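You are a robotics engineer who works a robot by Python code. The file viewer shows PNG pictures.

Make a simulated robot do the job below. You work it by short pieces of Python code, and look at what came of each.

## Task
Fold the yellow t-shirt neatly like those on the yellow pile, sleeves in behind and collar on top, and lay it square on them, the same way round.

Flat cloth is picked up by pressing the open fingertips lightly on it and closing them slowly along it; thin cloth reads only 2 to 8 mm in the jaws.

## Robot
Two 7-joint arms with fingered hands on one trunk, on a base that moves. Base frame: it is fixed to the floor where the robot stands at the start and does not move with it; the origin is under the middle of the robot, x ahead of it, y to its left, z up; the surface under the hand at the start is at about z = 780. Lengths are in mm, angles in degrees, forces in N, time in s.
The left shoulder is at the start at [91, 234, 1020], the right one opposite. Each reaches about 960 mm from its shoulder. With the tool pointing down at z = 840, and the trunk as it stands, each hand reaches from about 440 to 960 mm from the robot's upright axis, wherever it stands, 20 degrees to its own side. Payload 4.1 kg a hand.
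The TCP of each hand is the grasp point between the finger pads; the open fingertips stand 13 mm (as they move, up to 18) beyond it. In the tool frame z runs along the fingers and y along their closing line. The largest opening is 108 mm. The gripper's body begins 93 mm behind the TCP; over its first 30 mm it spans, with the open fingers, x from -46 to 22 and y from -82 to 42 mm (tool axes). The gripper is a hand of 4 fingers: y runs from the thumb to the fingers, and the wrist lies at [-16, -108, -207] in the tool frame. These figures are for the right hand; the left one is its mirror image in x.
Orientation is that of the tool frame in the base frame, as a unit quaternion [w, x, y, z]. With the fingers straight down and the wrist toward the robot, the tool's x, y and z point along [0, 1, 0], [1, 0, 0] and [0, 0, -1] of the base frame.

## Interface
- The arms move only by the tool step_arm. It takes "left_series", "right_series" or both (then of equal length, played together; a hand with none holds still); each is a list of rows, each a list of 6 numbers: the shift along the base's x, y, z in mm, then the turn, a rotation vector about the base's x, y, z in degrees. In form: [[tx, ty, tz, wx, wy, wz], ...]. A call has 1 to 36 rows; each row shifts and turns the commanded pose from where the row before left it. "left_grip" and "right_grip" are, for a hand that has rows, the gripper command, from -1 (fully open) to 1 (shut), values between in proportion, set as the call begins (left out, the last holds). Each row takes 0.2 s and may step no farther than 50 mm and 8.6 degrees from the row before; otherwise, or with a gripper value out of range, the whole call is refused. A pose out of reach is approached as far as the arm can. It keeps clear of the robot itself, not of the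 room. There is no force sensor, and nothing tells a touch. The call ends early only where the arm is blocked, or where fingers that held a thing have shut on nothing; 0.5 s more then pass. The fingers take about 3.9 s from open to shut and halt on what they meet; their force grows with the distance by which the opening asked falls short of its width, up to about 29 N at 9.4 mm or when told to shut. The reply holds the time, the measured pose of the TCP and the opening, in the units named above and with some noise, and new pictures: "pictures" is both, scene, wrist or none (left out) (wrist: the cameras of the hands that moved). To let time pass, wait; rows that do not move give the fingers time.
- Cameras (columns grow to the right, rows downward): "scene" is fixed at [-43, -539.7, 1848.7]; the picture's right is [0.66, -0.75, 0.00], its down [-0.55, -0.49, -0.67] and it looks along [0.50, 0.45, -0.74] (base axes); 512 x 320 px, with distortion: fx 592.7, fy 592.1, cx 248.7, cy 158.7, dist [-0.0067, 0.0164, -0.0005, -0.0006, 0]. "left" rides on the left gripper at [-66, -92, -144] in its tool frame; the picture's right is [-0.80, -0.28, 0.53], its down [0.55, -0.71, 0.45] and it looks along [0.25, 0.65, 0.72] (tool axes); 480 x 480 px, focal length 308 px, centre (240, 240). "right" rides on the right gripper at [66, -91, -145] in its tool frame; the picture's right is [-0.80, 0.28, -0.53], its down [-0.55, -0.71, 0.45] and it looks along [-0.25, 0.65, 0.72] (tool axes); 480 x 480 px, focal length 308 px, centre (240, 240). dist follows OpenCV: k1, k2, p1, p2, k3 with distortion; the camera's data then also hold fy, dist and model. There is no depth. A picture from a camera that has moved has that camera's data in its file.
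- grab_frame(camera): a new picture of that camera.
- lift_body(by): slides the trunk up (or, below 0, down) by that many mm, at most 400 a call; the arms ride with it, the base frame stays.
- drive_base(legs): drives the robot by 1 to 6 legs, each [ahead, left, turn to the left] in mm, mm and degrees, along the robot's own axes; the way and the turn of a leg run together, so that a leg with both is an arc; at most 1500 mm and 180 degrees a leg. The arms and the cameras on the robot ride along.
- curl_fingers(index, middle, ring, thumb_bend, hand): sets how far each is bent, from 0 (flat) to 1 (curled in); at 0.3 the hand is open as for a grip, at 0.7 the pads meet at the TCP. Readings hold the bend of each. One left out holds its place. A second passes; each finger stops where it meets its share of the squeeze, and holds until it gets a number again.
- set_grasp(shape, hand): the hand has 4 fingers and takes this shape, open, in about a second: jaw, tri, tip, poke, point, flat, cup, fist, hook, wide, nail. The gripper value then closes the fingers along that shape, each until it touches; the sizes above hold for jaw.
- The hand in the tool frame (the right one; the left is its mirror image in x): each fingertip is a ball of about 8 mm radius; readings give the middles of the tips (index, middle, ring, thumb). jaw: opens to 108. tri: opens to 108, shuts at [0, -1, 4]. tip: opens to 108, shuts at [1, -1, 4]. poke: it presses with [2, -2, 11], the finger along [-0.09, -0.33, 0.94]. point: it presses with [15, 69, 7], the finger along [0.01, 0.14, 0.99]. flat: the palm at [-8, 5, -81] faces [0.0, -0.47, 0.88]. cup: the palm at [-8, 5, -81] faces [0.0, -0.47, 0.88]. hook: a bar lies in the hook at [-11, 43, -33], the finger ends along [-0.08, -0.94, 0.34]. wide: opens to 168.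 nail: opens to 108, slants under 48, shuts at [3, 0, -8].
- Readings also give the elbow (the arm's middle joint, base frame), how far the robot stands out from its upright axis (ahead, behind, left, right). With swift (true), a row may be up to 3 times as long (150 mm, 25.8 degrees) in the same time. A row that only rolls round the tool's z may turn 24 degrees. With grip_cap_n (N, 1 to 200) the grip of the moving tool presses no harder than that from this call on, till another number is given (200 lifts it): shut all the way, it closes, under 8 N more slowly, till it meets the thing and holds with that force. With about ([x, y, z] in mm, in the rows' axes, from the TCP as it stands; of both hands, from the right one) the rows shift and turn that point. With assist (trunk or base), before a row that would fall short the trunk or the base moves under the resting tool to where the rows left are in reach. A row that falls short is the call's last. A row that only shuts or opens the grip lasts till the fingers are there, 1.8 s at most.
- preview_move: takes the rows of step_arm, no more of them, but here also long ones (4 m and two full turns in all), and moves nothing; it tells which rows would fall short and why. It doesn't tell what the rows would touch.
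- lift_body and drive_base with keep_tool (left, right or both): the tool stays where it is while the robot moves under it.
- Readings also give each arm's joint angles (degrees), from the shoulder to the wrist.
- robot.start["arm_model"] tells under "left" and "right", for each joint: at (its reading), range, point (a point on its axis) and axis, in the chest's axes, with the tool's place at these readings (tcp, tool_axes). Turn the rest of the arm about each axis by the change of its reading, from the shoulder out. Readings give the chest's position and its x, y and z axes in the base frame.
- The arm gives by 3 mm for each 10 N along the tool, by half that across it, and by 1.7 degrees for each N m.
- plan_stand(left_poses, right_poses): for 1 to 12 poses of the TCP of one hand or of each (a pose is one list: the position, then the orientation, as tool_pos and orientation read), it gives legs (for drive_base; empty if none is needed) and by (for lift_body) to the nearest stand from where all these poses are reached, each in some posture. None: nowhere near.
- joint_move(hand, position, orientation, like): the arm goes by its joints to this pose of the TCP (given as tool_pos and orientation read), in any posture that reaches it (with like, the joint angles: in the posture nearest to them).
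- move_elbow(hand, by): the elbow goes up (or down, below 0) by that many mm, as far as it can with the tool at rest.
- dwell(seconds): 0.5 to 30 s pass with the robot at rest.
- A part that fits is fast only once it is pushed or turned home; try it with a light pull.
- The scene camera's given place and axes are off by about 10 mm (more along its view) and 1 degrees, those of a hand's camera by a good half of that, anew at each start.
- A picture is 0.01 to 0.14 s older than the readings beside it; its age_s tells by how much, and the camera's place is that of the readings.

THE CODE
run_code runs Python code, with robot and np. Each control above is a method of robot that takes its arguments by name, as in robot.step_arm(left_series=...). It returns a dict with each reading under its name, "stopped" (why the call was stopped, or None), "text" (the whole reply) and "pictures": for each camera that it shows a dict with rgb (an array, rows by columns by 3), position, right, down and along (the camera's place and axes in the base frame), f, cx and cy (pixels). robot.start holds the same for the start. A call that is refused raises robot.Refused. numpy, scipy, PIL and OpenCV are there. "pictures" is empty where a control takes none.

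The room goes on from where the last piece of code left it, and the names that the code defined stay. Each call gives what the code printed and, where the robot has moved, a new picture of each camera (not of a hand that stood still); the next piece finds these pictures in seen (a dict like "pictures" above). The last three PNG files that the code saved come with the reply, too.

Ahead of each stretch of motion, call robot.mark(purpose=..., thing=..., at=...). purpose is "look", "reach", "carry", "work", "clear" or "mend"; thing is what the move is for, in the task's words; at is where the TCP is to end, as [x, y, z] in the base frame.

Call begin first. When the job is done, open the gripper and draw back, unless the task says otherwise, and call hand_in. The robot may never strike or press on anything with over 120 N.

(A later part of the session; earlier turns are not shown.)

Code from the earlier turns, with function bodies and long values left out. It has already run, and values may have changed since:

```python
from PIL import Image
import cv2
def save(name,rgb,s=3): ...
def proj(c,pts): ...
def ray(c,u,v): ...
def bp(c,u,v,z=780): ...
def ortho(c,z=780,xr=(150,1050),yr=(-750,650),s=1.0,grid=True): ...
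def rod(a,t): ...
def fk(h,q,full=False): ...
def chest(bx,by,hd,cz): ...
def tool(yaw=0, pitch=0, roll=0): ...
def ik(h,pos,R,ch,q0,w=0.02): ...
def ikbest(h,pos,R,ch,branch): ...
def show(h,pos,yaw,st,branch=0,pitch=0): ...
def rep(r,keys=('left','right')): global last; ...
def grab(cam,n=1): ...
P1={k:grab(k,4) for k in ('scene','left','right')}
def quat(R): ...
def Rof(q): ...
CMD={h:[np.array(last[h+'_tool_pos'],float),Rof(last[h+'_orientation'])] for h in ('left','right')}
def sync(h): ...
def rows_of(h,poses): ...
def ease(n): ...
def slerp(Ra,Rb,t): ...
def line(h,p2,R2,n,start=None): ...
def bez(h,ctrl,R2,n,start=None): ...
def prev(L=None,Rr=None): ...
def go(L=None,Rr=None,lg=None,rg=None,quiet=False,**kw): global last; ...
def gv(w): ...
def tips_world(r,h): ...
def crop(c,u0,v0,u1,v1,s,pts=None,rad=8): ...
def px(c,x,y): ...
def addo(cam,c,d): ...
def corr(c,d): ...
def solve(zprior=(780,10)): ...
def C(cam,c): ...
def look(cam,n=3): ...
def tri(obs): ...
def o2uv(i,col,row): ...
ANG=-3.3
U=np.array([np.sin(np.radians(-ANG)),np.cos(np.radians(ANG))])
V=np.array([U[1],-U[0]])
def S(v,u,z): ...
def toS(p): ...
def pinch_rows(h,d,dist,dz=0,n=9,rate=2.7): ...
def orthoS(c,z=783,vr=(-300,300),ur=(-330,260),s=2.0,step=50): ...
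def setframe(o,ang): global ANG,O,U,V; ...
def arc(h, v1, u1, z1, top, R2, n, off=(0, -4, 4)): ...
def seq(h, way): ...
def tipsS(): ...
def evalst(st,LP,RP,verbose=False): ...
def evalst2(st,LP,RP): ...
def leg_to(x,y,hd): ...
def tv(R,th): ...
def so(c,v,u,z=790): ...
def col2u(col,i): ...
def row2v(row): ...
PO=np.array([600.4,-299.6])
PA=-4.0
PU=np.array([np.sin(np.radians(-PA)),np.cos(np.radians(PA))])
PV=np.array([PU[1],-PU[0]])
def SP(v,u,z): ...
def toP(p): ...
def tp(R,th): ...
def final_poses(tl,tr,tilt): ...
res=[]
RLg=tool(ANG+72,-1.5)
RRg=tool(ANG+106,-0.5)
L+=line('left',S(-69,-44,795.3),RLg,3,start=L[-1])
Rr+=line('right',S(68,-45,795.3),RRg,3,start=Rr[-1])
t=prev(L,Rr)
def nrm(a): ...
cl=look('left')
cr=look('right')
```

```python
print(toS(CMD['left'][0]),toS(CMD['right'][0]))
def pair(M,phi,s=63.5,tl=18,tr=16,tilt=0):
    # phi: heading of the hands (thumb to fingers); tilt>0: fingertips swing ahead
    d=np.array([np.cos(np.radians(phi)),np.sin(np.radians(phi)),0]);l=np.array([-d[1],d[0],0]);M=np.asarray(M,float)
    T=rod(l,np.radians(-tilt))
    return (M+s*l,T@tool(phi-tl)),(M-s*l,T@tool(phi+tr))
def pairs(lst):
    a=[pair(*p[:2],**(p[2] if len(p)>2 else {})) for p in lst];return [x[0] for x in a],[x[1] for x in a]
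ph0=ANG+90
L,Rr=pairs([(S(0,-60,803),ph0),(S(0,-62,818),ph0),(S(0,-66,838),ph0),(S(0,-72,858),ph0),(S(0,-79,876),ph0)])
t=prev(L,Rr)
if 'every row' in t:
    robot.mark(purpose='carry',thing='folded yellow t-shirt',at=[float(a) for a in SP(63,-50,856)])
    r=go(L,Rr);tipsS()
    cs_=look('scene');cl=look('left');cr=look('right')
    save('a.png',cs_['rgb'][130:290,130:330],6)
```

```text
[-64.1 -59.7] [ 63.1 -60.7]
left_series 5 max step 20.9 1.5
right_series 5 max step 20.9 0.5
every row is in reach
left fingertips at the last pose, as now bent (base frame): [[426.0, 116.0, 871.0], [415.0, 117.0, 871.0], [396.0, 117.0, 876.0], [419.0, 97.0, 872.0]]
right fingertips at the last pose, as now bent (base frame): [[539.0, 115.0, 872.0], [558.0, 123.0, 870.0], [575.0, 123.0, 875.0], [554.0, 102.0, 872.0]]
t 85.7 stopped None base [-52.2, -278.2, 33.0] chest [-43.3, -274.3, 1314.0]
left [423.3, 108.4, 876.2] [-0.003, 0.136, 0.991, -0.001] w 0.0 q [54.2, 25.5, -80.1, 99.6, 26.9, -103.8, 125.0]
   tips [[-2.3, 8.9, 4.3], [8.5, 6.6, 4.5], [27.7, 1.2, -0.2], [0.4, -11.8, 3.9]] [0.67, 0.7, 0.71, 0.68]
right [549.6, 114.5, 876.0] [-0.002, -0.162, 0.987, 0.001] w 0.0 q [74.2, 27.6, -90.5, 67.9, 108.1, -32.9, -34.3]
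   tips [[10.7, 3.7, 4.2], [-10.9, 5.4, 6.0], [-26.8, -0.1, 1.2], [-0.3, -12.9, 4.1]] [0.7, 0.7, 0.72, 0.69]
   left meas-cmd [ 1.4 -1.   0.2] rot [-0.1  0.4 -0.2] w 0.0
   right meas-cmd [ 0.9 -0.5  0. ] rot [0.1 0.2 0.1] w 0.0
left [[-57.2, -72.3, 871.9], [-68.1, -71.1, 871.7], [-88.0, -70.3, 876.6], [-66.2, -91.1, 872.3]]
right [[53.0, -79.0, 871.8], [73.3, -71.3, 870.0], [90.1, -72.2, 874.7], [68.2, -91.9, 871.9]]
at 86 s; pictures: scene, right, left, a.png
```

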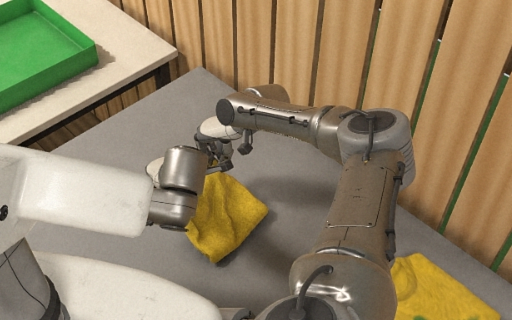

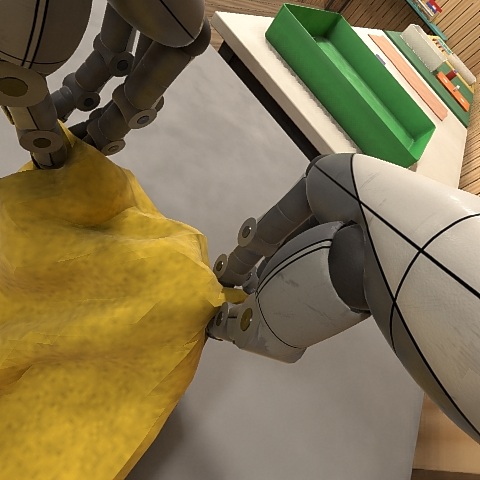

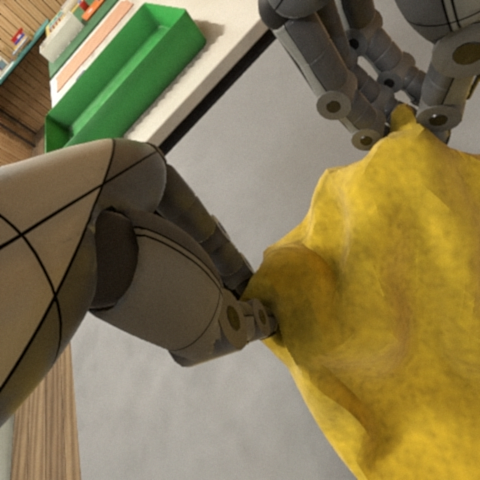

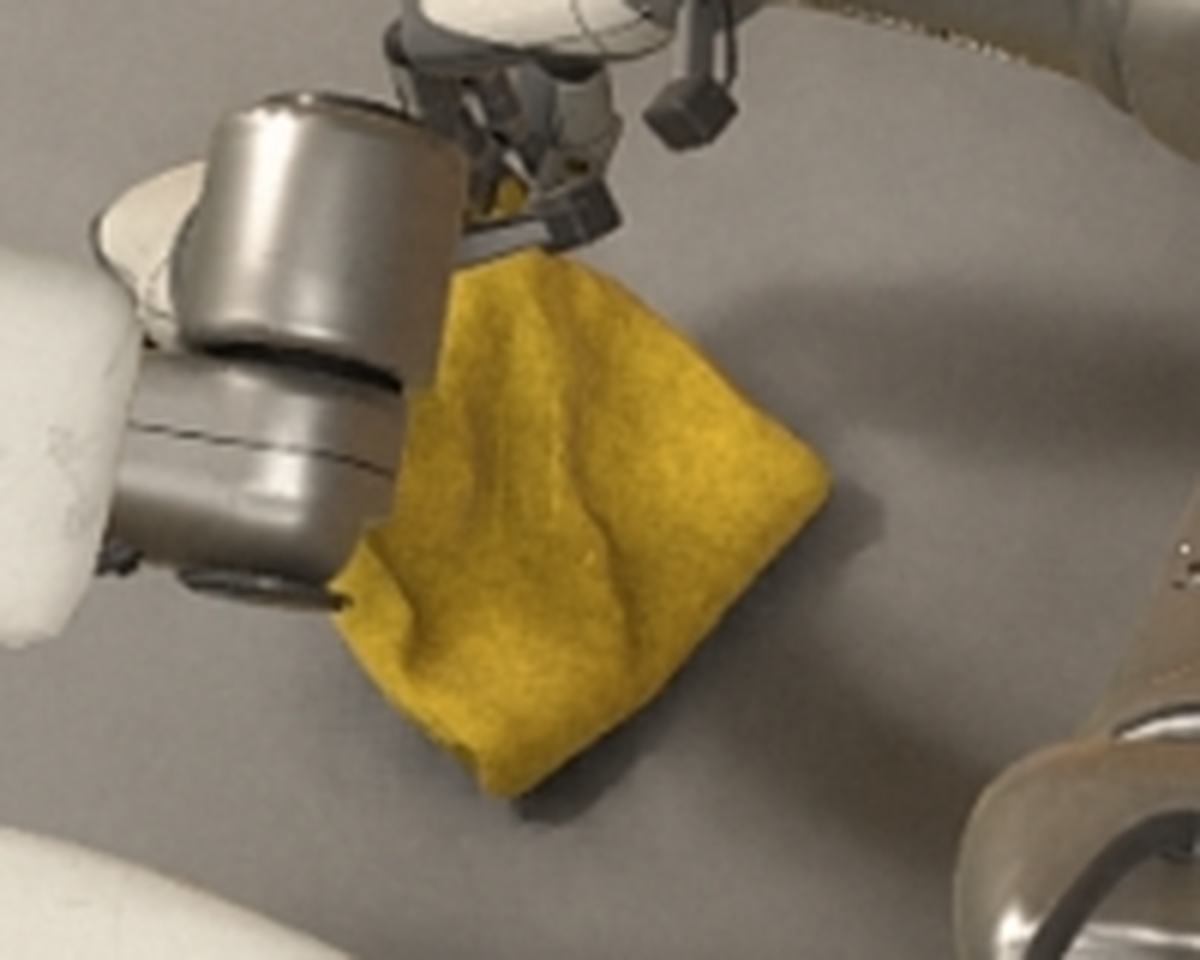

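```python
def overlay(c,pts,s=2):
    im=np.ascontiguousarray(np.array(Image.fromarray(c['rgb']).resize((c['rgb'].shape[1]*s,c['rgb'].shape[0]*s),Image.BICUBIC)))
    uv=((proj(c,np.array(pts))+0.5)*s).astype(np.int32);cv2.polylines(im,[uv],True,(255,0,0),1);return im
out=[S(*p,785) for p in [(-52,0),(0,-14),(52,0),(86,-20),(90,-120),(90,-215),(-90,-215),(-90,-120),(-86,-20)]]
Image.fromarray(np.hstack([overlay(cl,out),overlay(cr,out)])).save('a.png')
Image.fromarray(overlay(cs_,out,4)[500:1150,500:1250]).save('b.png')
```

```text
at 86 s; pictures: a.png, b.png
```

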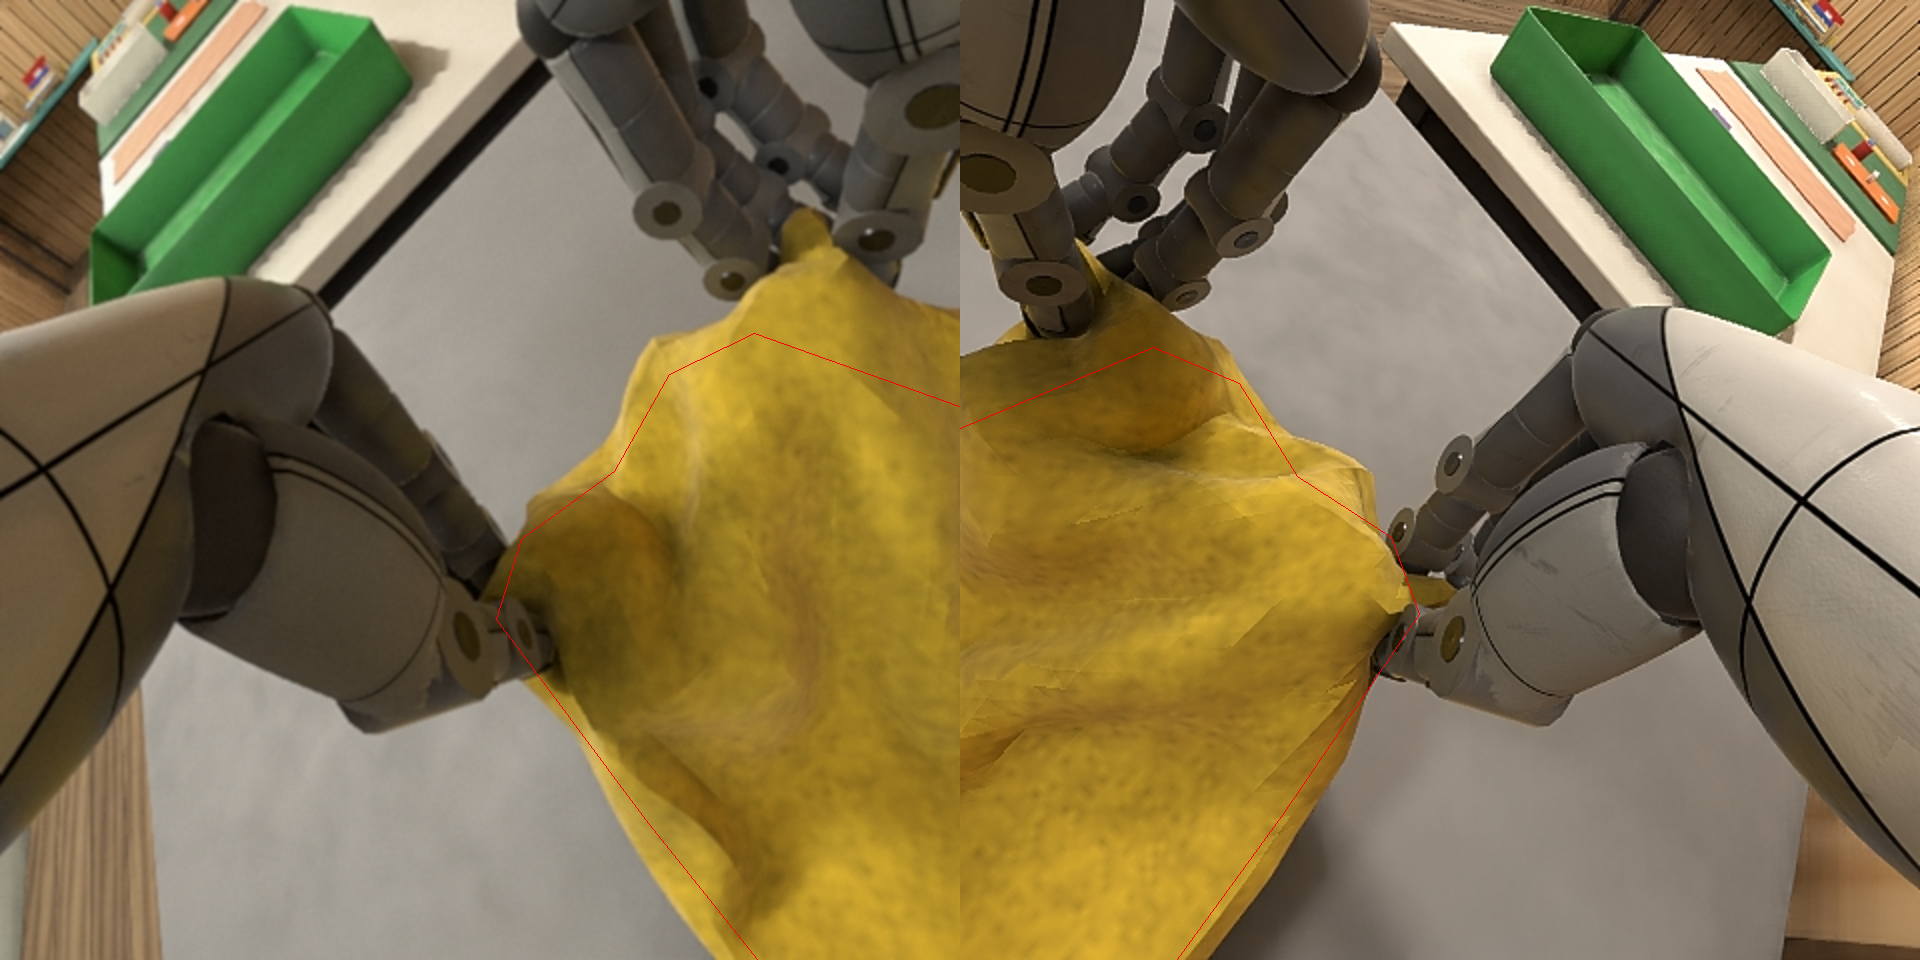

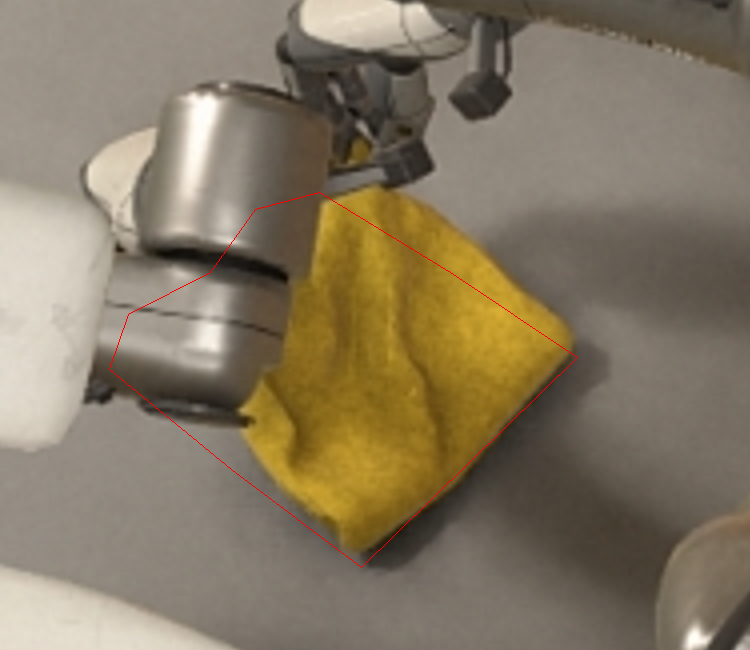

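```python
def bezpts(pts,n):
    pts=np.array(pts,float)
    def B(t):
        a=pts.copy()
        while len(a)>1:a=a[:-1]*(1-t)+a[1:]*t
        return a[0]
    ts=np.linspace(0,1,200);c=np.array([B(t) for t in ts]);s=np.r_[0,np.cumsum(np.linalg.norm(np.diff(c,axis=0),axis=1))];s/=s[-1]
    return [B(np.interp(t,s,ts)) for t in ease(n)]
n=16
Ms=bezpts([S(0,-79,876),[492,70,975],[490,20,1040]],n)
w=np.clip((np.arange(1,n+1)/n-0.15)/0.85,0,1);w=0.5*w+0.5*w*w*(3-2*w)
L,Rr=pairs([(M,ph0+(28-ph0)*k) for M,k in zip(Ms,w)])
t=prev(L,Rr)
```

```text
left_series 16 max step 13.3 5.9
right_series 16 max step 18.5 5.9
every row is in reach
left fingertips at the last pose, as now bent (base frame): [[469.0, 75.0, 1035.0], [465.0, 85.0, 1035.0], [457.0, 103.0, 1040.0], [449.0, 73.0, 1036.0]]
right fingertips at the last pose, as now bent (base frame): [[516.0, -27.0, 1036.0], [532.0, -41.0, 1034.0], [539.0, -56.0, 1039.0], [511.0, -46.0, 1036.0]]
at 86 s; pictures: scene
```

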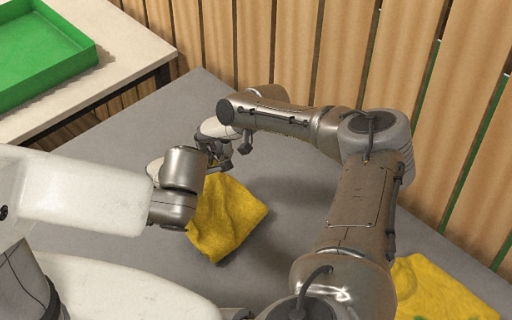

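```python
r=go(L,Rr)
cs_=look('scene');cl=look('left');cr=look('right')
save('a.png',cs_['rgb'][60:290,150:400],5)
```

```text
t 90.3 stopped None base [-52.2, -278.2, 33.0] chest [-43.5, -274.9, 1314.9]
left [460.9, 75.8, 1039.5] [0.0, 0.643, 0.766, 0.0] w 0.0 q [69.7, 42.9, -78.2, 117.4, 39.5, -69.9, 73.6]
   tips [[-2.3, 8.9, 4.3], [8.5, 6.6, 4.5], [27.7, 1.2, -0.2], [-1.3, -10.9, 3.9]] [0.67, 0.7, 0.71, 0.69]
right [520.0, -37.0, 1039.4] [0.0, 0.392, 0.92, -0.002] w 0.0 q [76.3, 56.4, -90.9, 125.6, 37.3, -66.9, 90.6]
   tips [[9.2, 3.7, 4.8], [-7.4, 4.1, 6.4], [-26.8, -0.1, 1.2], [0.1, -11.4, 3.9]] [0.7, 0.7, 0.72, 0.69]
   left meas-cmd [ 0.7 -0.3 -0.5] rot [ 0.  0. -0.] w 0.0
   right meas-cmd [ 0.2 -0.9 -0.6] rot [-0.2  0.1 -0.2] w 0.0
at 91 s; pictures: scene, right, left, a.png
```

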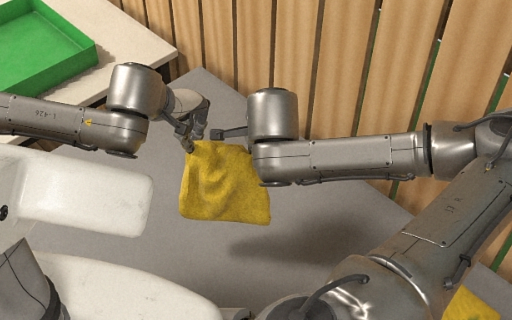

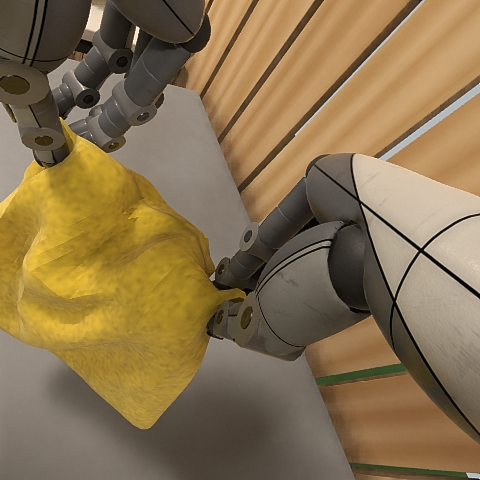

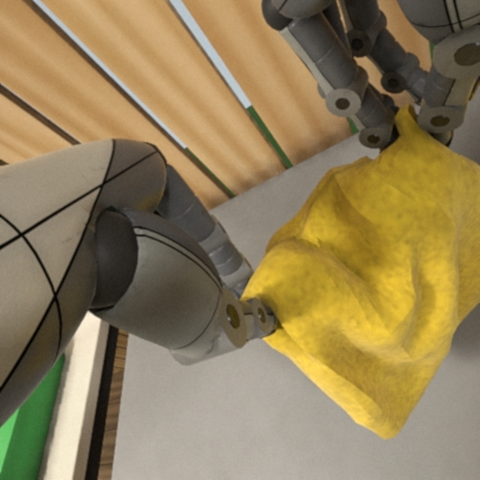

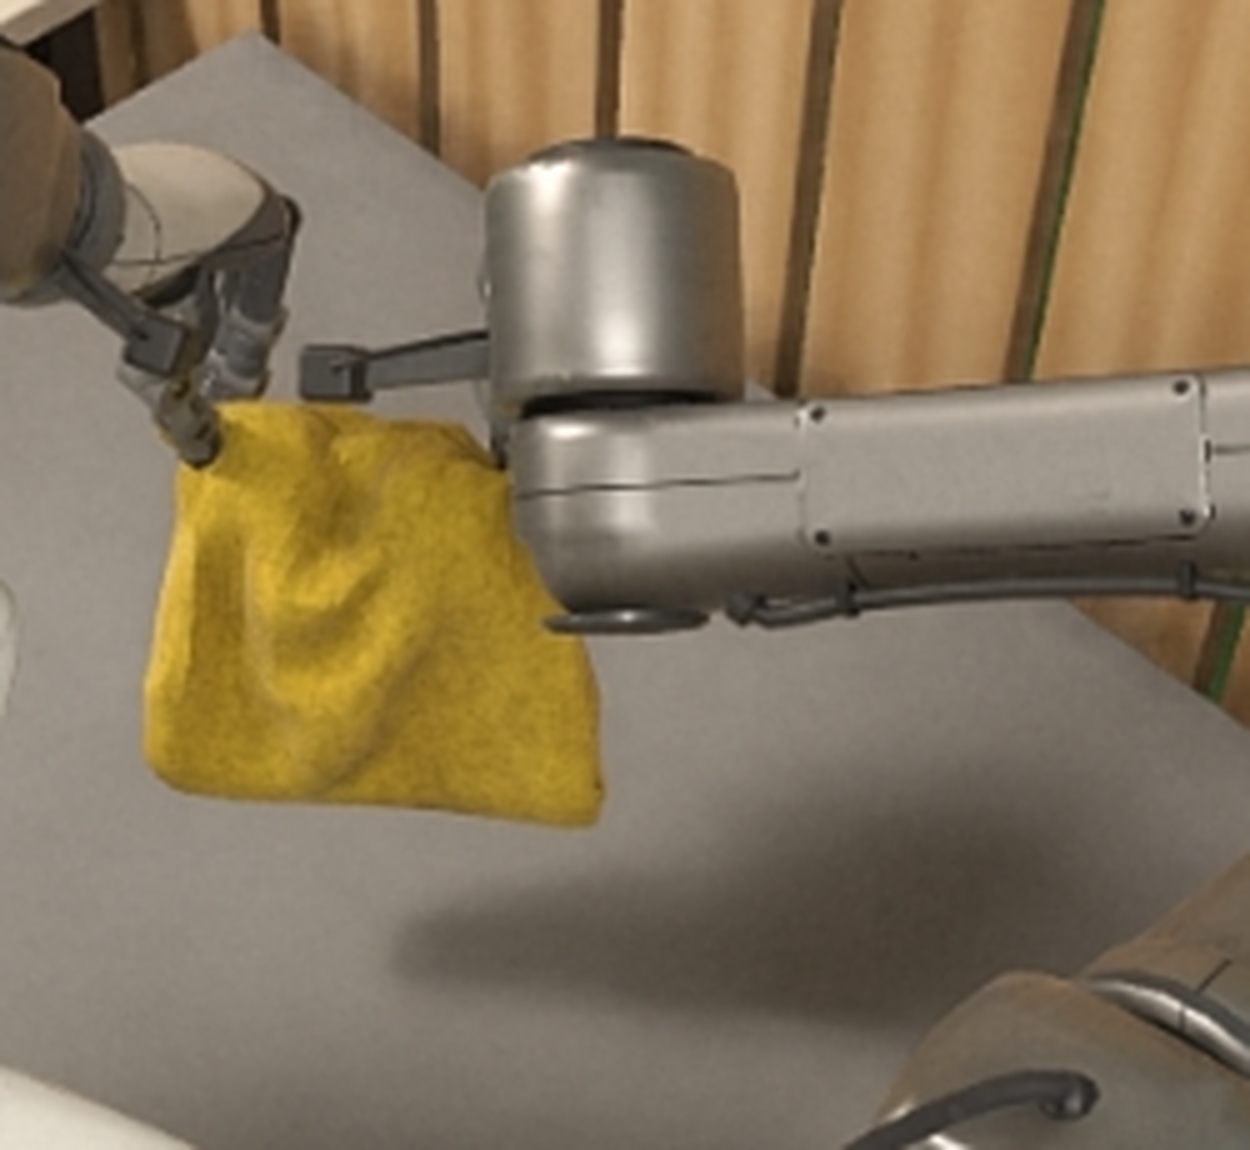

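```python
pr,e1=tri([(cs_,np.array([268.5,223.5])),(cr,np.array([143,426.]))]);pl,e2=tri([(cs_,np.array([181.5,215])),(cl,np.array([388,436.]))])
M=(np.array(last['left_tool_pos'])+np.array(last['right_tool_pos']))/2;ph=28
d=np.array([np.cos(np.radians(ph)),np.sin(np.radians(ph)),0]);l=np.array([-d[1],d[0],0])
for p,e in((pl,e2),(pr,e1)): print(p.round(1),e,'ahead,left,up',np.round([(p-M)@d,(p-M)@l,p[2]-M[2]],1))
lg_=leg_to(-50,-200,-23);print(lg_)
```

```text
[393.1  54.5 897.4] [array([-0.8, -0.1]), array([ 1. , -2.1])] ahead,left,up [ -69.4   76.7 -142. ]
[494.  -91.1 902.4] [array([-0.3,  0.1]), array([ 0.7, -0. ])] ahead,left,up [ -48.8  -99.2 -137. ]
[9.375971354096, 80.89223458140707, -56.0]
at 91 s; pictures: none, as the robot has not moved
```

```python
robot.mark(purpose='carry',thing='folded yellow t-shirt',at=[float(a) for a in SP(63,-50,856)])
r=robot.drive_base(legs=[lg_]);rep(r);sync('left');sync('right')
cs_=look('scene');cl=look('left');cr=look('right')
M=(CMD['left'][0]+CMD['right'][0])/2;dv=CMD['left'][0]-CMD['right'][0];phc=np.degrees(np.arctan2(dv[1],dv[0]))-90
print(M,phc,toP(M),np.linalg.norm(dv))
```

```text
t 94.7 stopped None base [-48.0, -203.3, -23.7] chest [-41.5, -203.4, 1314.9]
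left [527.5, -435.1, 1039.5] [0.0, 0.93, 0.367, 0.0] w 0.0 q [69.7, 42.9, -78.2, 117.4, 39.5, -69.9, 73.6]
   tips [[-2.3, 8.9, 4.3], [8.5, 6.6, 4.5], [27.7, 1.2, -0.2], [-1.3, -10.9, 3.9]] [0.67, 0.7, 0.71, 0.69]
right [466.3, -546.1, 1039.5] [-0.001, 0.783, 0.623, -0.002] w 0.0 q [76.3, 56.3, -90.9, 125.4, 37.4, -66.8, 90.4]
   tips [[9.2, 3.7, 4.8], [-7.4, 4.1, 6.4], [-26.8, -0.1, 1.2], [0.1, -11.4, 3.9]] [0.7, 0.7, 0.72, 0.69]
[ 496.9 -490.6 1039.5] -28.870204525820895 [ -89.9 -197.8] 126.75346149119557
at 95 s; pictures: scene, right, left
```

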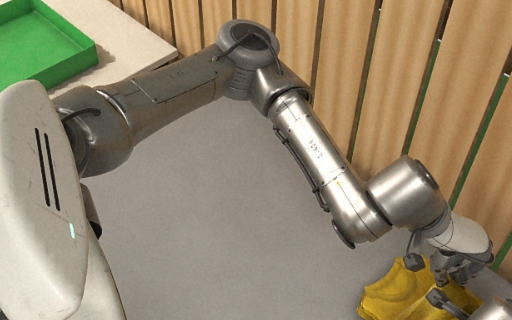

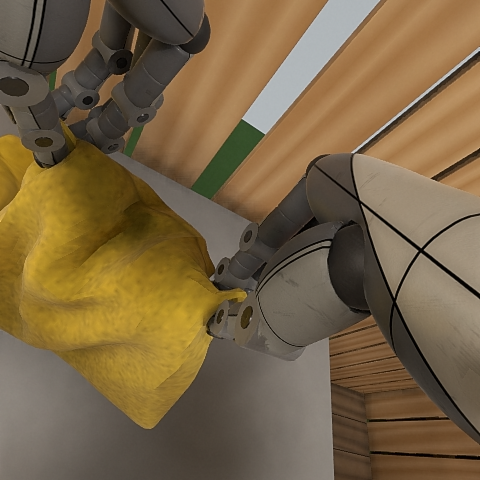

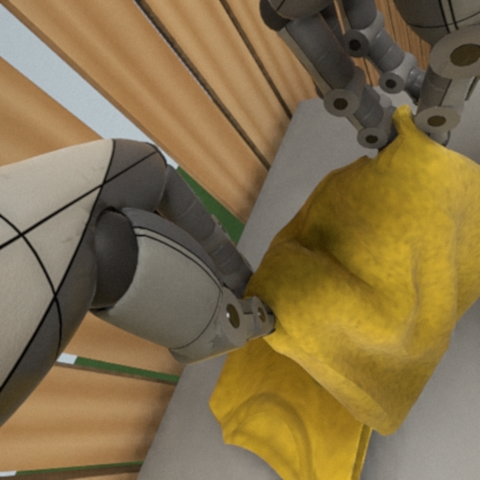

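```python
phF=PA-90
def planC(tl,tr,tilt,n=16,end=None):
    end=SP(2,-262,985) if end is None else end
    Ms=bezpts([M,(M+end)/2+[0,-25,25],end],n);w=ease(n)
    return pairs([(m,phc+(phF-phc)*k,dict(tl=18+(tl-18)*k,tr=16+(tr-16)*k,tilt=tilt*k)) for m,k in zip(Ms,w)])
DW=[(-240,976),(-218,972),(-197,968),(-177,962),(-157,953),(-138,942),(-120,927),(-104,910),(-91,893),(-81,877),(-74,865),(-71,859)]
def planD(tl,tr,t0,t1):
    return pairs([(SP(2,u,z),phF,dict(tl=tl,tr=tr,tilt=t0+(t1-t0)*(i+1)/len(DW))) for i,(u,z) in enumerate(DW)])
for tl,tr,t0,t1 in [(14,20,20,25),(12,24,15,20)]:
    LC,RC=planC(tl,tr,t0);LD,RD=planD(tl,tr,t0,t1)
    LE,RE=pairs([(SP(2,u,z),phF,dict(tl=tl,tr=tr,tilt=k)) for u,z,k in [(-50,862,12),(-20,858,3),(25,856,0),(40,900,0)]])
    t=prev(LC+LD+LE,RC+RD+RE)
```

```text
left_series 32 max step 46.5 13.0
right_series 32 max step 46.5 13.0
every row is in reach
left fingertips at the last pose, as now bent (base frame): [[664.0, -271.0, 895.0], [675.0, -273.0, 895.0], [695.0, -274.0, 900.0], [671.0, -253.0, 896.0]]
right fingertips at the last pose, as now bent (base frame): [[551.0, -257.0, 895.0], [536.0, -261.0, 894.0], [516.0, -263.0, 899.0], [538.0, -244.0, 896.0]]
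left_series 32 max step 46.5 9.0
right_series 32 max step 46.5 9.0
every row is in reach
left fingertips at the last pose, as now bent (base frame): [[665.0, -271.0, 895.0], [676.0, -273.0, 895.0], [695.0, -273.0, 900.0], [671.0, -253.0, 896.0]]
right fingertips at the last pose, as now bent (base frame): [[551.0, -256.0, 895.0], [536.0, -262.0, 894.0], [516.0, -265.0, 899.0], [537.0, -244.0, 896.0]]
at 95 s; pictures: scene
```

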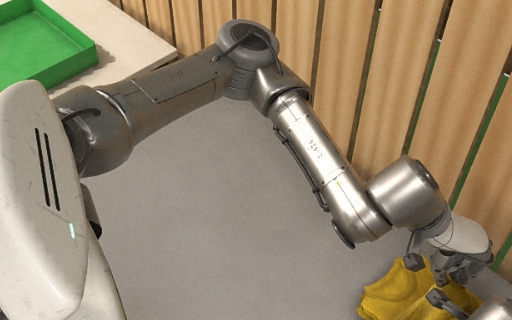

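```python
e1=bp(C('right',P1['right']),*px(P1['right'],806,-50),780);e2=bp(C('right',P1['right']),*px(P1['right'],778,-600),780);print('table far edge',e1.round(),e2.round())
TL_,TR_,T0,T1=13,20,24,32
LC,RC=planC(TL_,TR_,T0,end=SP(2,-262,1005));LD,RD=planD(TL_,TR_,T0,T1)
LE,RE=pairs([(SP(2,u,z),phF,dict(tl=TL_,tr=TR_,tilt=k)) for u,z,k in [(-50,862,16),(-20,858,3),(25,856,0),(40,900,0)]])
t=prev(LC+LD+LE,RC+RD+RE)
bx,by,bh=last['robot x, y, heading'];ch=chest(bx,by,bh,1314.9);q=np.array(last['left_joint angles'])
for p,R in (LC+LD+LE)[3::4]:
    q,e,m=ik('left',p,R,ch,q);pts=[ch[0]+ch[1]@a for a in fk('left',q,True)[2]]
    print(np.round(p),'wrist',np.round(pts[5]),'elbow',np.round(pts[3]),'gap',round(np.interp(pts[5][1],[e2[1],e1[1]],[e2[0],e1[0]])-pts[5][0]))
```

```text
table far edge [820. -56. 780.] [ 785. -611.  780.]
left_series 32 max step 46.5 16.0
right_series 32 max step 46.5 16.0
right hand would fall short: row 27, 28 (row 27: the arm would meet the robot's body; short by 7.0 mm and 0.0 degrees; another posture of the arm reaches the last pose; with assist the robot looks for a place from which the rows are in reach)
left fingertips at the last pose, as now bent (base frame): [[664.0, -272.0, 895.0], [675.0, -273.0, 895.0], [695.0, -274.0, 900.0], [671.0, -254.0, 896.0]]
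right fingertips at the last pose, as now bent (base frame): [[551.0, -257.0, 895.0], [536.0, -261.0, 894.0], [516.0, -263.0, 899.0], [538.0, -244.0, 896.0]]
[ 555. -463. 1041.] wrist [ 500. -351. 1239.] elbow [ 504.   -9. 1233.] gap 301
[ 594. -506. 1036.] wrist [ 565. -361. 1217.] elbow [ 494.  -26. 1200.] gap 235
[ 628. -544. 1021.] wrist [ 644. -376. 1183.] elbow [ 485.  -71. 1184.] gap 156
[ 647. -566. 1005.] wrist [ 700. -392. 1153.] elbow [ 468. -139. 1182.] gap 99
[ 653. -481.  962.] wrist [ 706. -300. 1101.] elbow [ 454.  -67. 1123.] gap 98
[ 658. -408.  910.] wrist [ 712. -221. 1041.] elbow [ 430.  -28. 1084.] gap 97
[ 661. -375.  859.] wrist [ 715. -182.  981.] elbow [ 418.  -32. 1069.] gap 97
[ 669. -264.  900.] wrist [ 716. -165. 1107.] elbow [ 456.   59. 1137.] gap 97
at 95 s; pictures: scene
```

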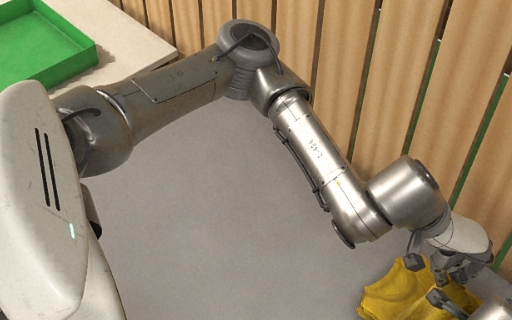

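```python
TL_,TR_,T0,T1=14,20,22,25
LC,RC=planC(TL_,TR_,T0,end=SP(2,-262,1005));LD,RD=planD(TL_,TR_,T0,T1)
t=prev(LC+LD,RC+RD)
if 'every row' in t:
    r=go(LC,RC)
    cs_=look('scene');cl=look('left');cr=look('right')
    pile=[SP(*p,830) for p in [(-50,0),(0,-12),(50,0),(90,-22),(90,-219),(-88,-219),(-88,-20)]]
    Image.fromarray(np.hstack([overlay(cl,pile),overlay(cr,pile)])).save('a.png')
```

```text
left_series 28 max step 36.4 5.1
right_series 28 max step 36.4 5.1
every row is in reach
left fingertips at the last pose, as now bent (base frame): [[656.0, -384.0, 858.0], [667.0, -385.0, 858.0], [687.0, -384.0, 862.0], [663.0, -367.0, 851.0]]
right fingertips at the last pose, as now bent (base frame): [[544.0, -370.0, 855.0], [528.0, -374.0, 856.0], [508.0, -373.0, 862.0], [530.0, -358.0, 851.0]]
t 99.8 stopped None base [-47.9, -203.2, -23.7] chest [-40.3, -203.3, 1317.7]
left [647.9, -566.7, 1005.7] [0.19, 0.97, -0.153, 0.015] w 0.0 q [71.6, 22.1, -59.7, 51.4, 118.6, -48.2, -66.4]
   tips [[-0.4, 8.6, 4.7], [9.4, 6.9, 5.5], [27.7, 1.2, -0.2], [-0.7, -10.0, 3.2]] [0.66, 0.7, 0.71, 0.69]
right [520.8, -557.8, 1004.9] [0.189, 0.971, 0.139, -0.04] w 0.0 q [84.4, 24.6, -102.3, 97.8, 52.8, -112.0, 141.5]
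   tips [[9.2, 3.7, 4.8], [-6.6, 4.3, 7.1], [-26.8, -0.1, 1.2], [1.6, -11.5, 3.2]] [0.7, 0.7, 0.72, 0.7]
   left meas-cmd [ 0.4 -1.2  0.7] rot [0.  0.2 0. ] w 0.0
   right meas-cmd [ 0.  -1.1 -0.1] rot [-0.3  0.1  0.3] w 0.0
at 101 s; pictures: scene, right, left, a.png
```

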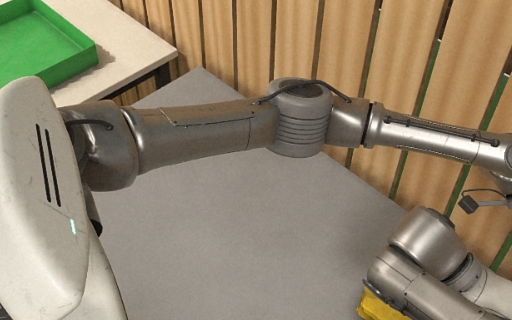

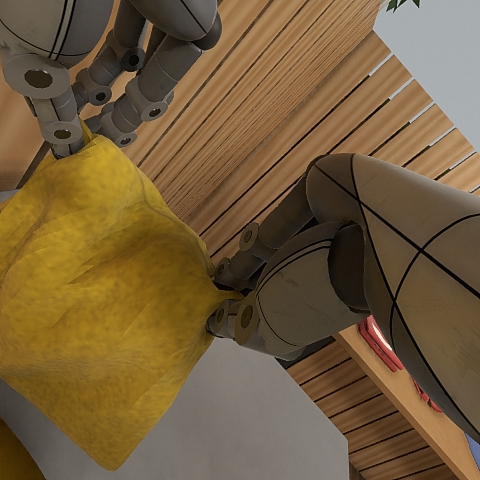

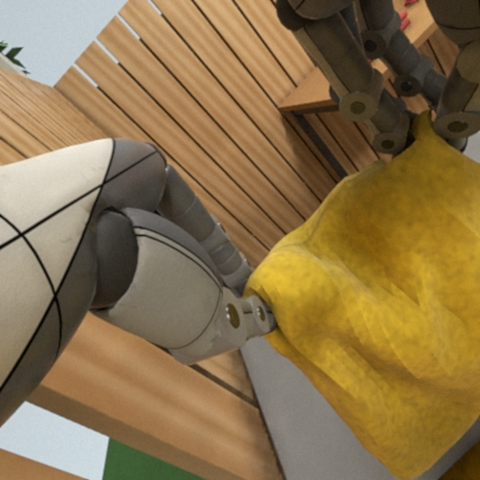

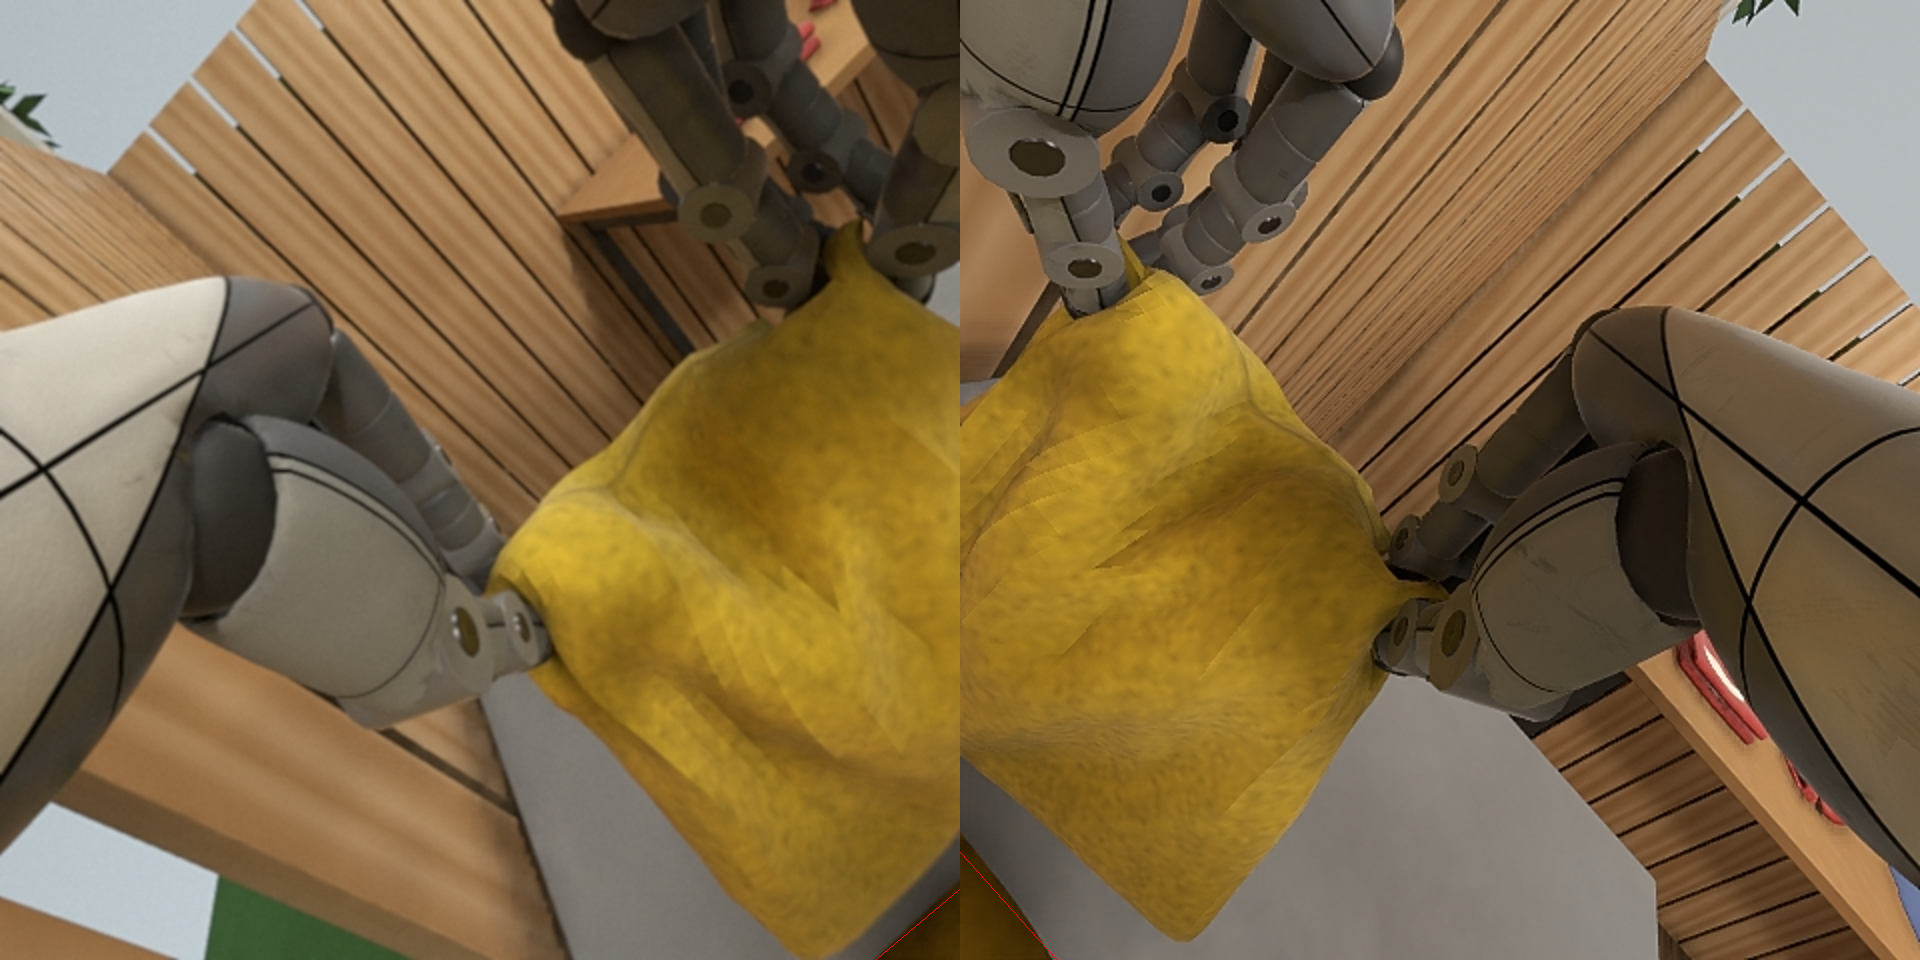

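```python
def on_sphere(c,uv,cen,R_):
    d=ray(c,*uv);o=c['position']-cen;b=o@d;t=-b+np.sqrt(b*b-o@o+R_*R_);return c['position']+t*d
Rl=np.linalg.norm(pl-np.array([460.9,75.8,1039.5]));Rr_=np.linalg.norm(pr-np.array([520,-37,1039.4]));print(Rl,Rr_)
for c,uv,h,R_ in ((cl,(408,477),'left',Rl),(cr,(113,468),'right',Rr_)):
    p=on_sphere(c,uv,np.array(last[h+'_tool_pos']),R_);print(h,toP(p),p[2].round(1))
```

```text
158.82910647076133 149.56686003539383
left [  80.  -220.4] 853.4
right [ -97.9 -236. ] 862.4
at 101 s; pictures: none, as the robot has not moved
```

```python
DW=[(6,-272,992),(9,-278,976),(9,-266,967),(9,-246,964),(9,-222,962),(8,-197,960),(8,-175,956),(7,-155,949),(6,-137,939),(5,-120,926),(4,-105,911),(3,-93,895),(2,-84,880),(2,-79,868)]
LD,RD=pairs([(SP(v,u,z),phF,dict(tl=TL_,tr=TR_,tilt=T0+(T1-T0)*(i+1)/len(DW))) for i,(v,u,z) in enumerate(DW)])
t=prev(LD,RD)
if 'every row' in t:
    robot.mark(purpose='carry',thing='folded yellow t-shirt onto the yellow pile',at=[float(a) for a in LD[-1][0]])
    r=go(LD[:10],RD[:10])
    cs_=look('scene');cl=look('left');cr=look('right')
    Image.fromarray(np.hstack([overlay(cl,pile),overlay(cr,pile)])).save('a.png')
```

```text
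left_series 14 max step 25.1 0.2
right_series 14 max step 25.1 0.2
every row is in reach
left fingertips at the last pose, as now bent (base frame): [[656.0, -393.0, 867.0], [666.0, -394.0, 867.0], [686.0, -392.0, 871.0], [662.0, -376.0, 861.0]]
right fingertips at the last pose, as now bent (base frame): [[543.0, -378.0, 864.0], [527.0, -383.0, 864.0], [507.0, -382.0, 871.0], [531.0, -367.0, 860.0]]
t 104.0 stopped None base [-47.9, -203.2, -23.7] chest [-40.1, -202.0, 1314.1]
left [660.5, -424.0, 926.3] [0.209, 0.965, -0.154, 0.02] w 0.0 q [57.5, 36.3, -56.5, 64.5, 123.1, -48.6, -77.4]
   tips [[-0.4, 8.6, 4.7], [9.4, 6.9, 5.5], [27.7, 1.2, -0.2], [-0.7, -10.0, 3.2]] [0.66, 0.7, 0.71, 0.69]
right [534.4, -416.0, 925.7] [0.204, 0.969, 0.134, -0.042] w 0.0 q [85.9, -0.2, -110.9, 77.4, 63.8, -108.4, 148.7]
   tips [[9.2, 3.7, 4.8], [-6.6, 4.3, 7.1], [-26.8, -0.1, 1.2], [1.6, -11.5, 3.2]] [0.7, 0.7, 0.72, 0.7]
   left meas-cmd [0.1 0.1 0.3] rot [-0.1 -0.2 -0.1] w 0.0
   right meas-cmd [ 0.7 -0.8 -0.3] rot [ 0.1 -0.2 -0.2] w 0.0
at 107 s; pictures: scene, right, left, a.png
```

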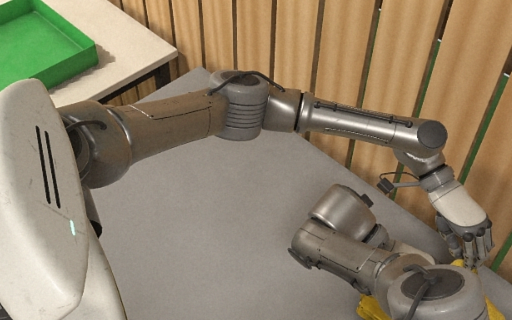

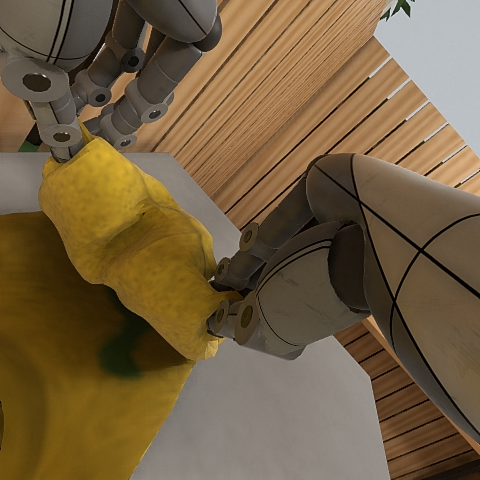

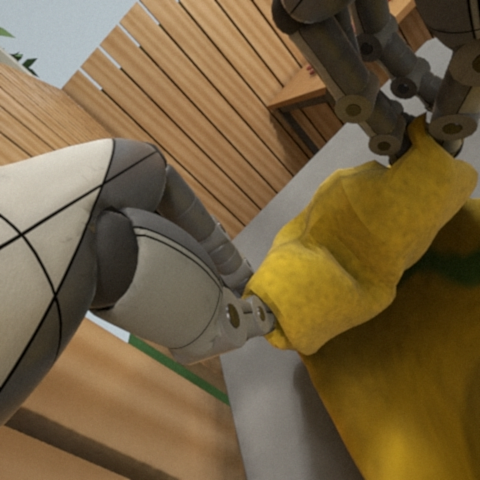

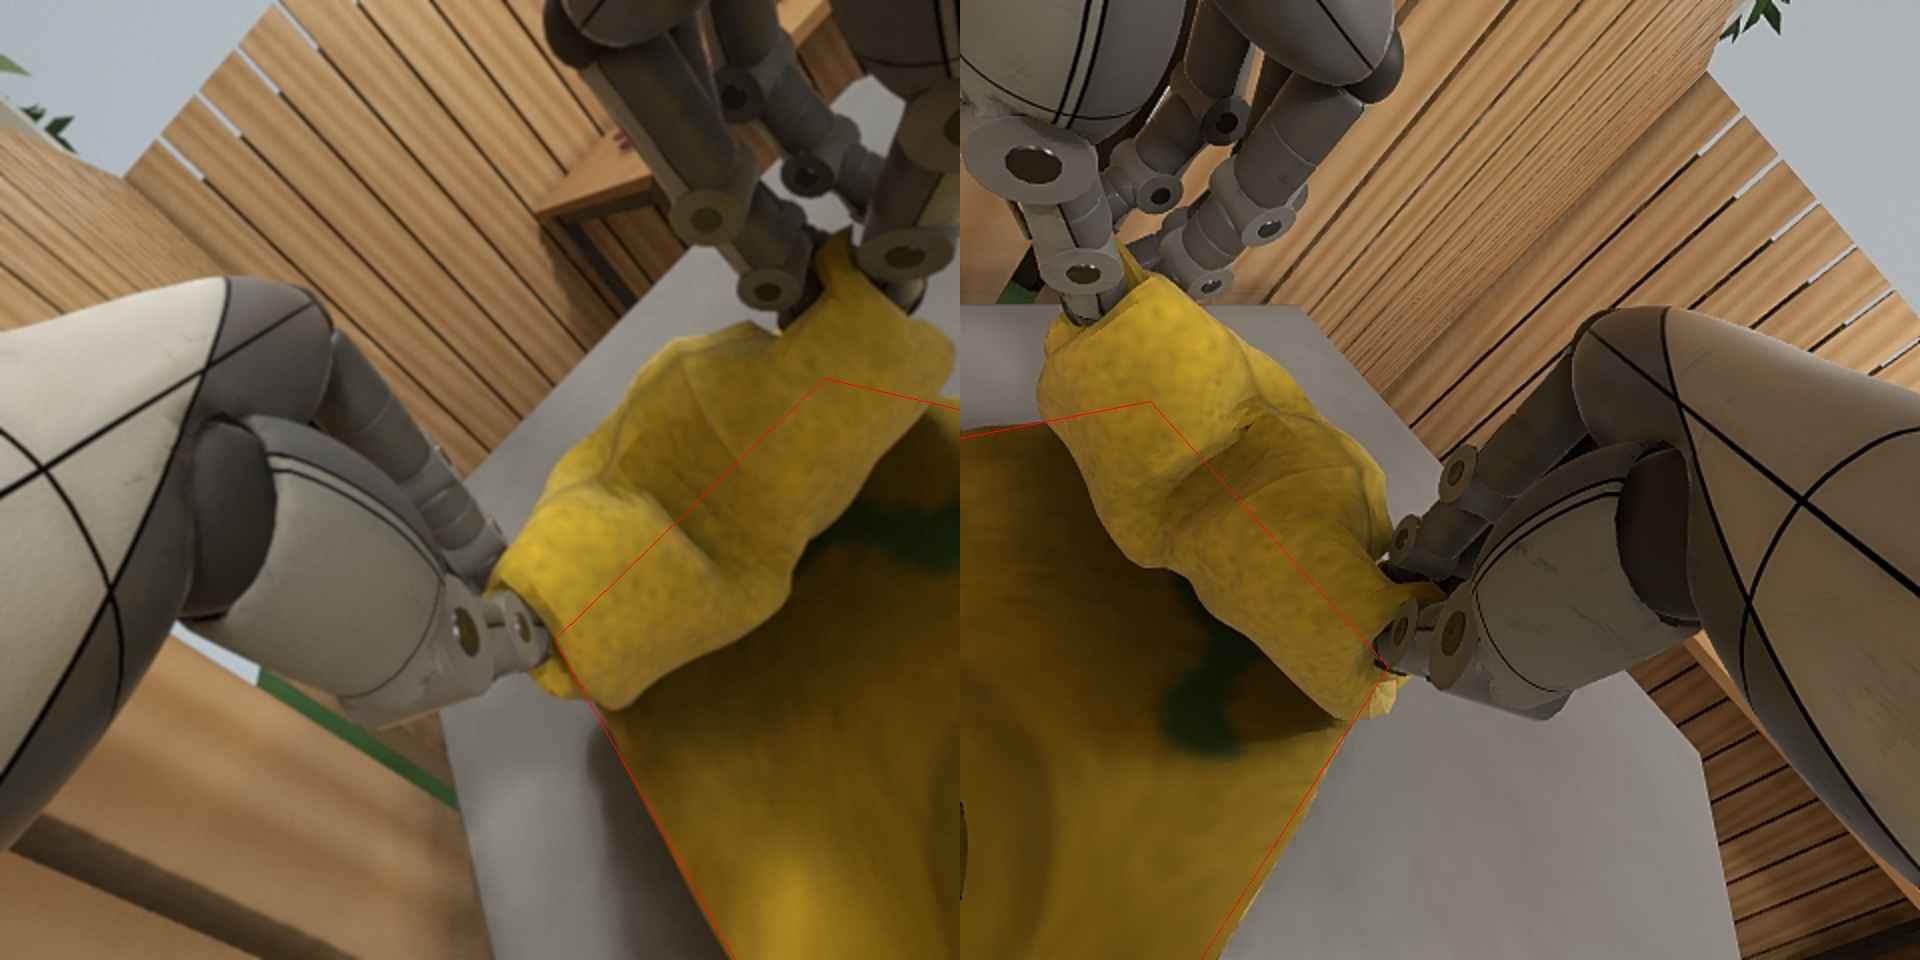

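```python
L2,R2=pairs([(SP(1,-73,859),phF,dict(tl=TL_,tr=TR_,tilt=25))])
t=prev(LD[10:]+L2,RD[10:]+R2)
if 'every row' in t:
    r=go(LD[10:]+L2,RD[10:]+R2)
    cs_=look('scene');cl=look('left');cr=look('right')
    pile2=[SP(*p,845) for p in [(-50,0),(0,-12),(50,0),(90,-22),(90,-222),(-88,-222),(-88,-20)]]
    Image.fromarray(np.hstack([overlay(cl,pile2),overlay(cr,pile2)])).save('a.png')
    Image.fromarray(overlay(cs_,pile2,6)[1320:,2000:]).save('b.png')
```

```text
left_series 5 max step 21.2 0.2
right_series 5 max step 21.2 0.2
every row is in reach
left fingertips at the last pose, as now bent (base frame): [[656.0, -387.0, 858.0], [666.0, -388.0, 858.0], [686.0, -386.0, 862.0], [661.0, -370.0, 852.0]]
right fingertips at the last pose, as now bent (base frame): [[542.0, -372.0, 855.0], [527.0, -377.0, 855.0], [507.0, -376.0, 862.0], [530.0, -361.0, 851.0]]
t 112.2 stopped None base [-48.0, -203.2, -23.7] chest [-40.7, -201.0, 1315.1]
left [659.3, -376.8, 859.8] [0.216, 0.964, -0.153, 0.019] w 0.0 q [50.8, 34.7, -52.0, 57.7, 124.3, -52.9, -88.4]
   tips [[-0.4, 8.6, 4.7], [9.4, 6.9, 5.5], [27.7, 1.2, -0.2], [-0.7, -10.0, 3.2]] [0.66, 0.7, 0.71, 0.69]
right [533.8, -368.1, 859.1] [0.211, 0.967, 0.136, -0.044] w 0.0 q [73.3, -11.5, -109.4, 57.1, 52.4, -108.9, 141.5]
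   tips [[9.2, 3.7, 4.8], [-6.6, 4.3, 7.1], [-26.8, -0.1, 1.2], [1.6, -11.5, 3.2]] [0.7, 0.7, 0.72, 0.7]
   left meas-cmd [-0.4  0.1  0.8] rot [-0.1 -0.  -0. ] w 0.0
   right meas-cmd [ 0.8 -0.   0.1] rot [ 0.1 -0.1  0. ] w 0.0
at 112 s; pictures: scene, right, left, a.png, b.png
```

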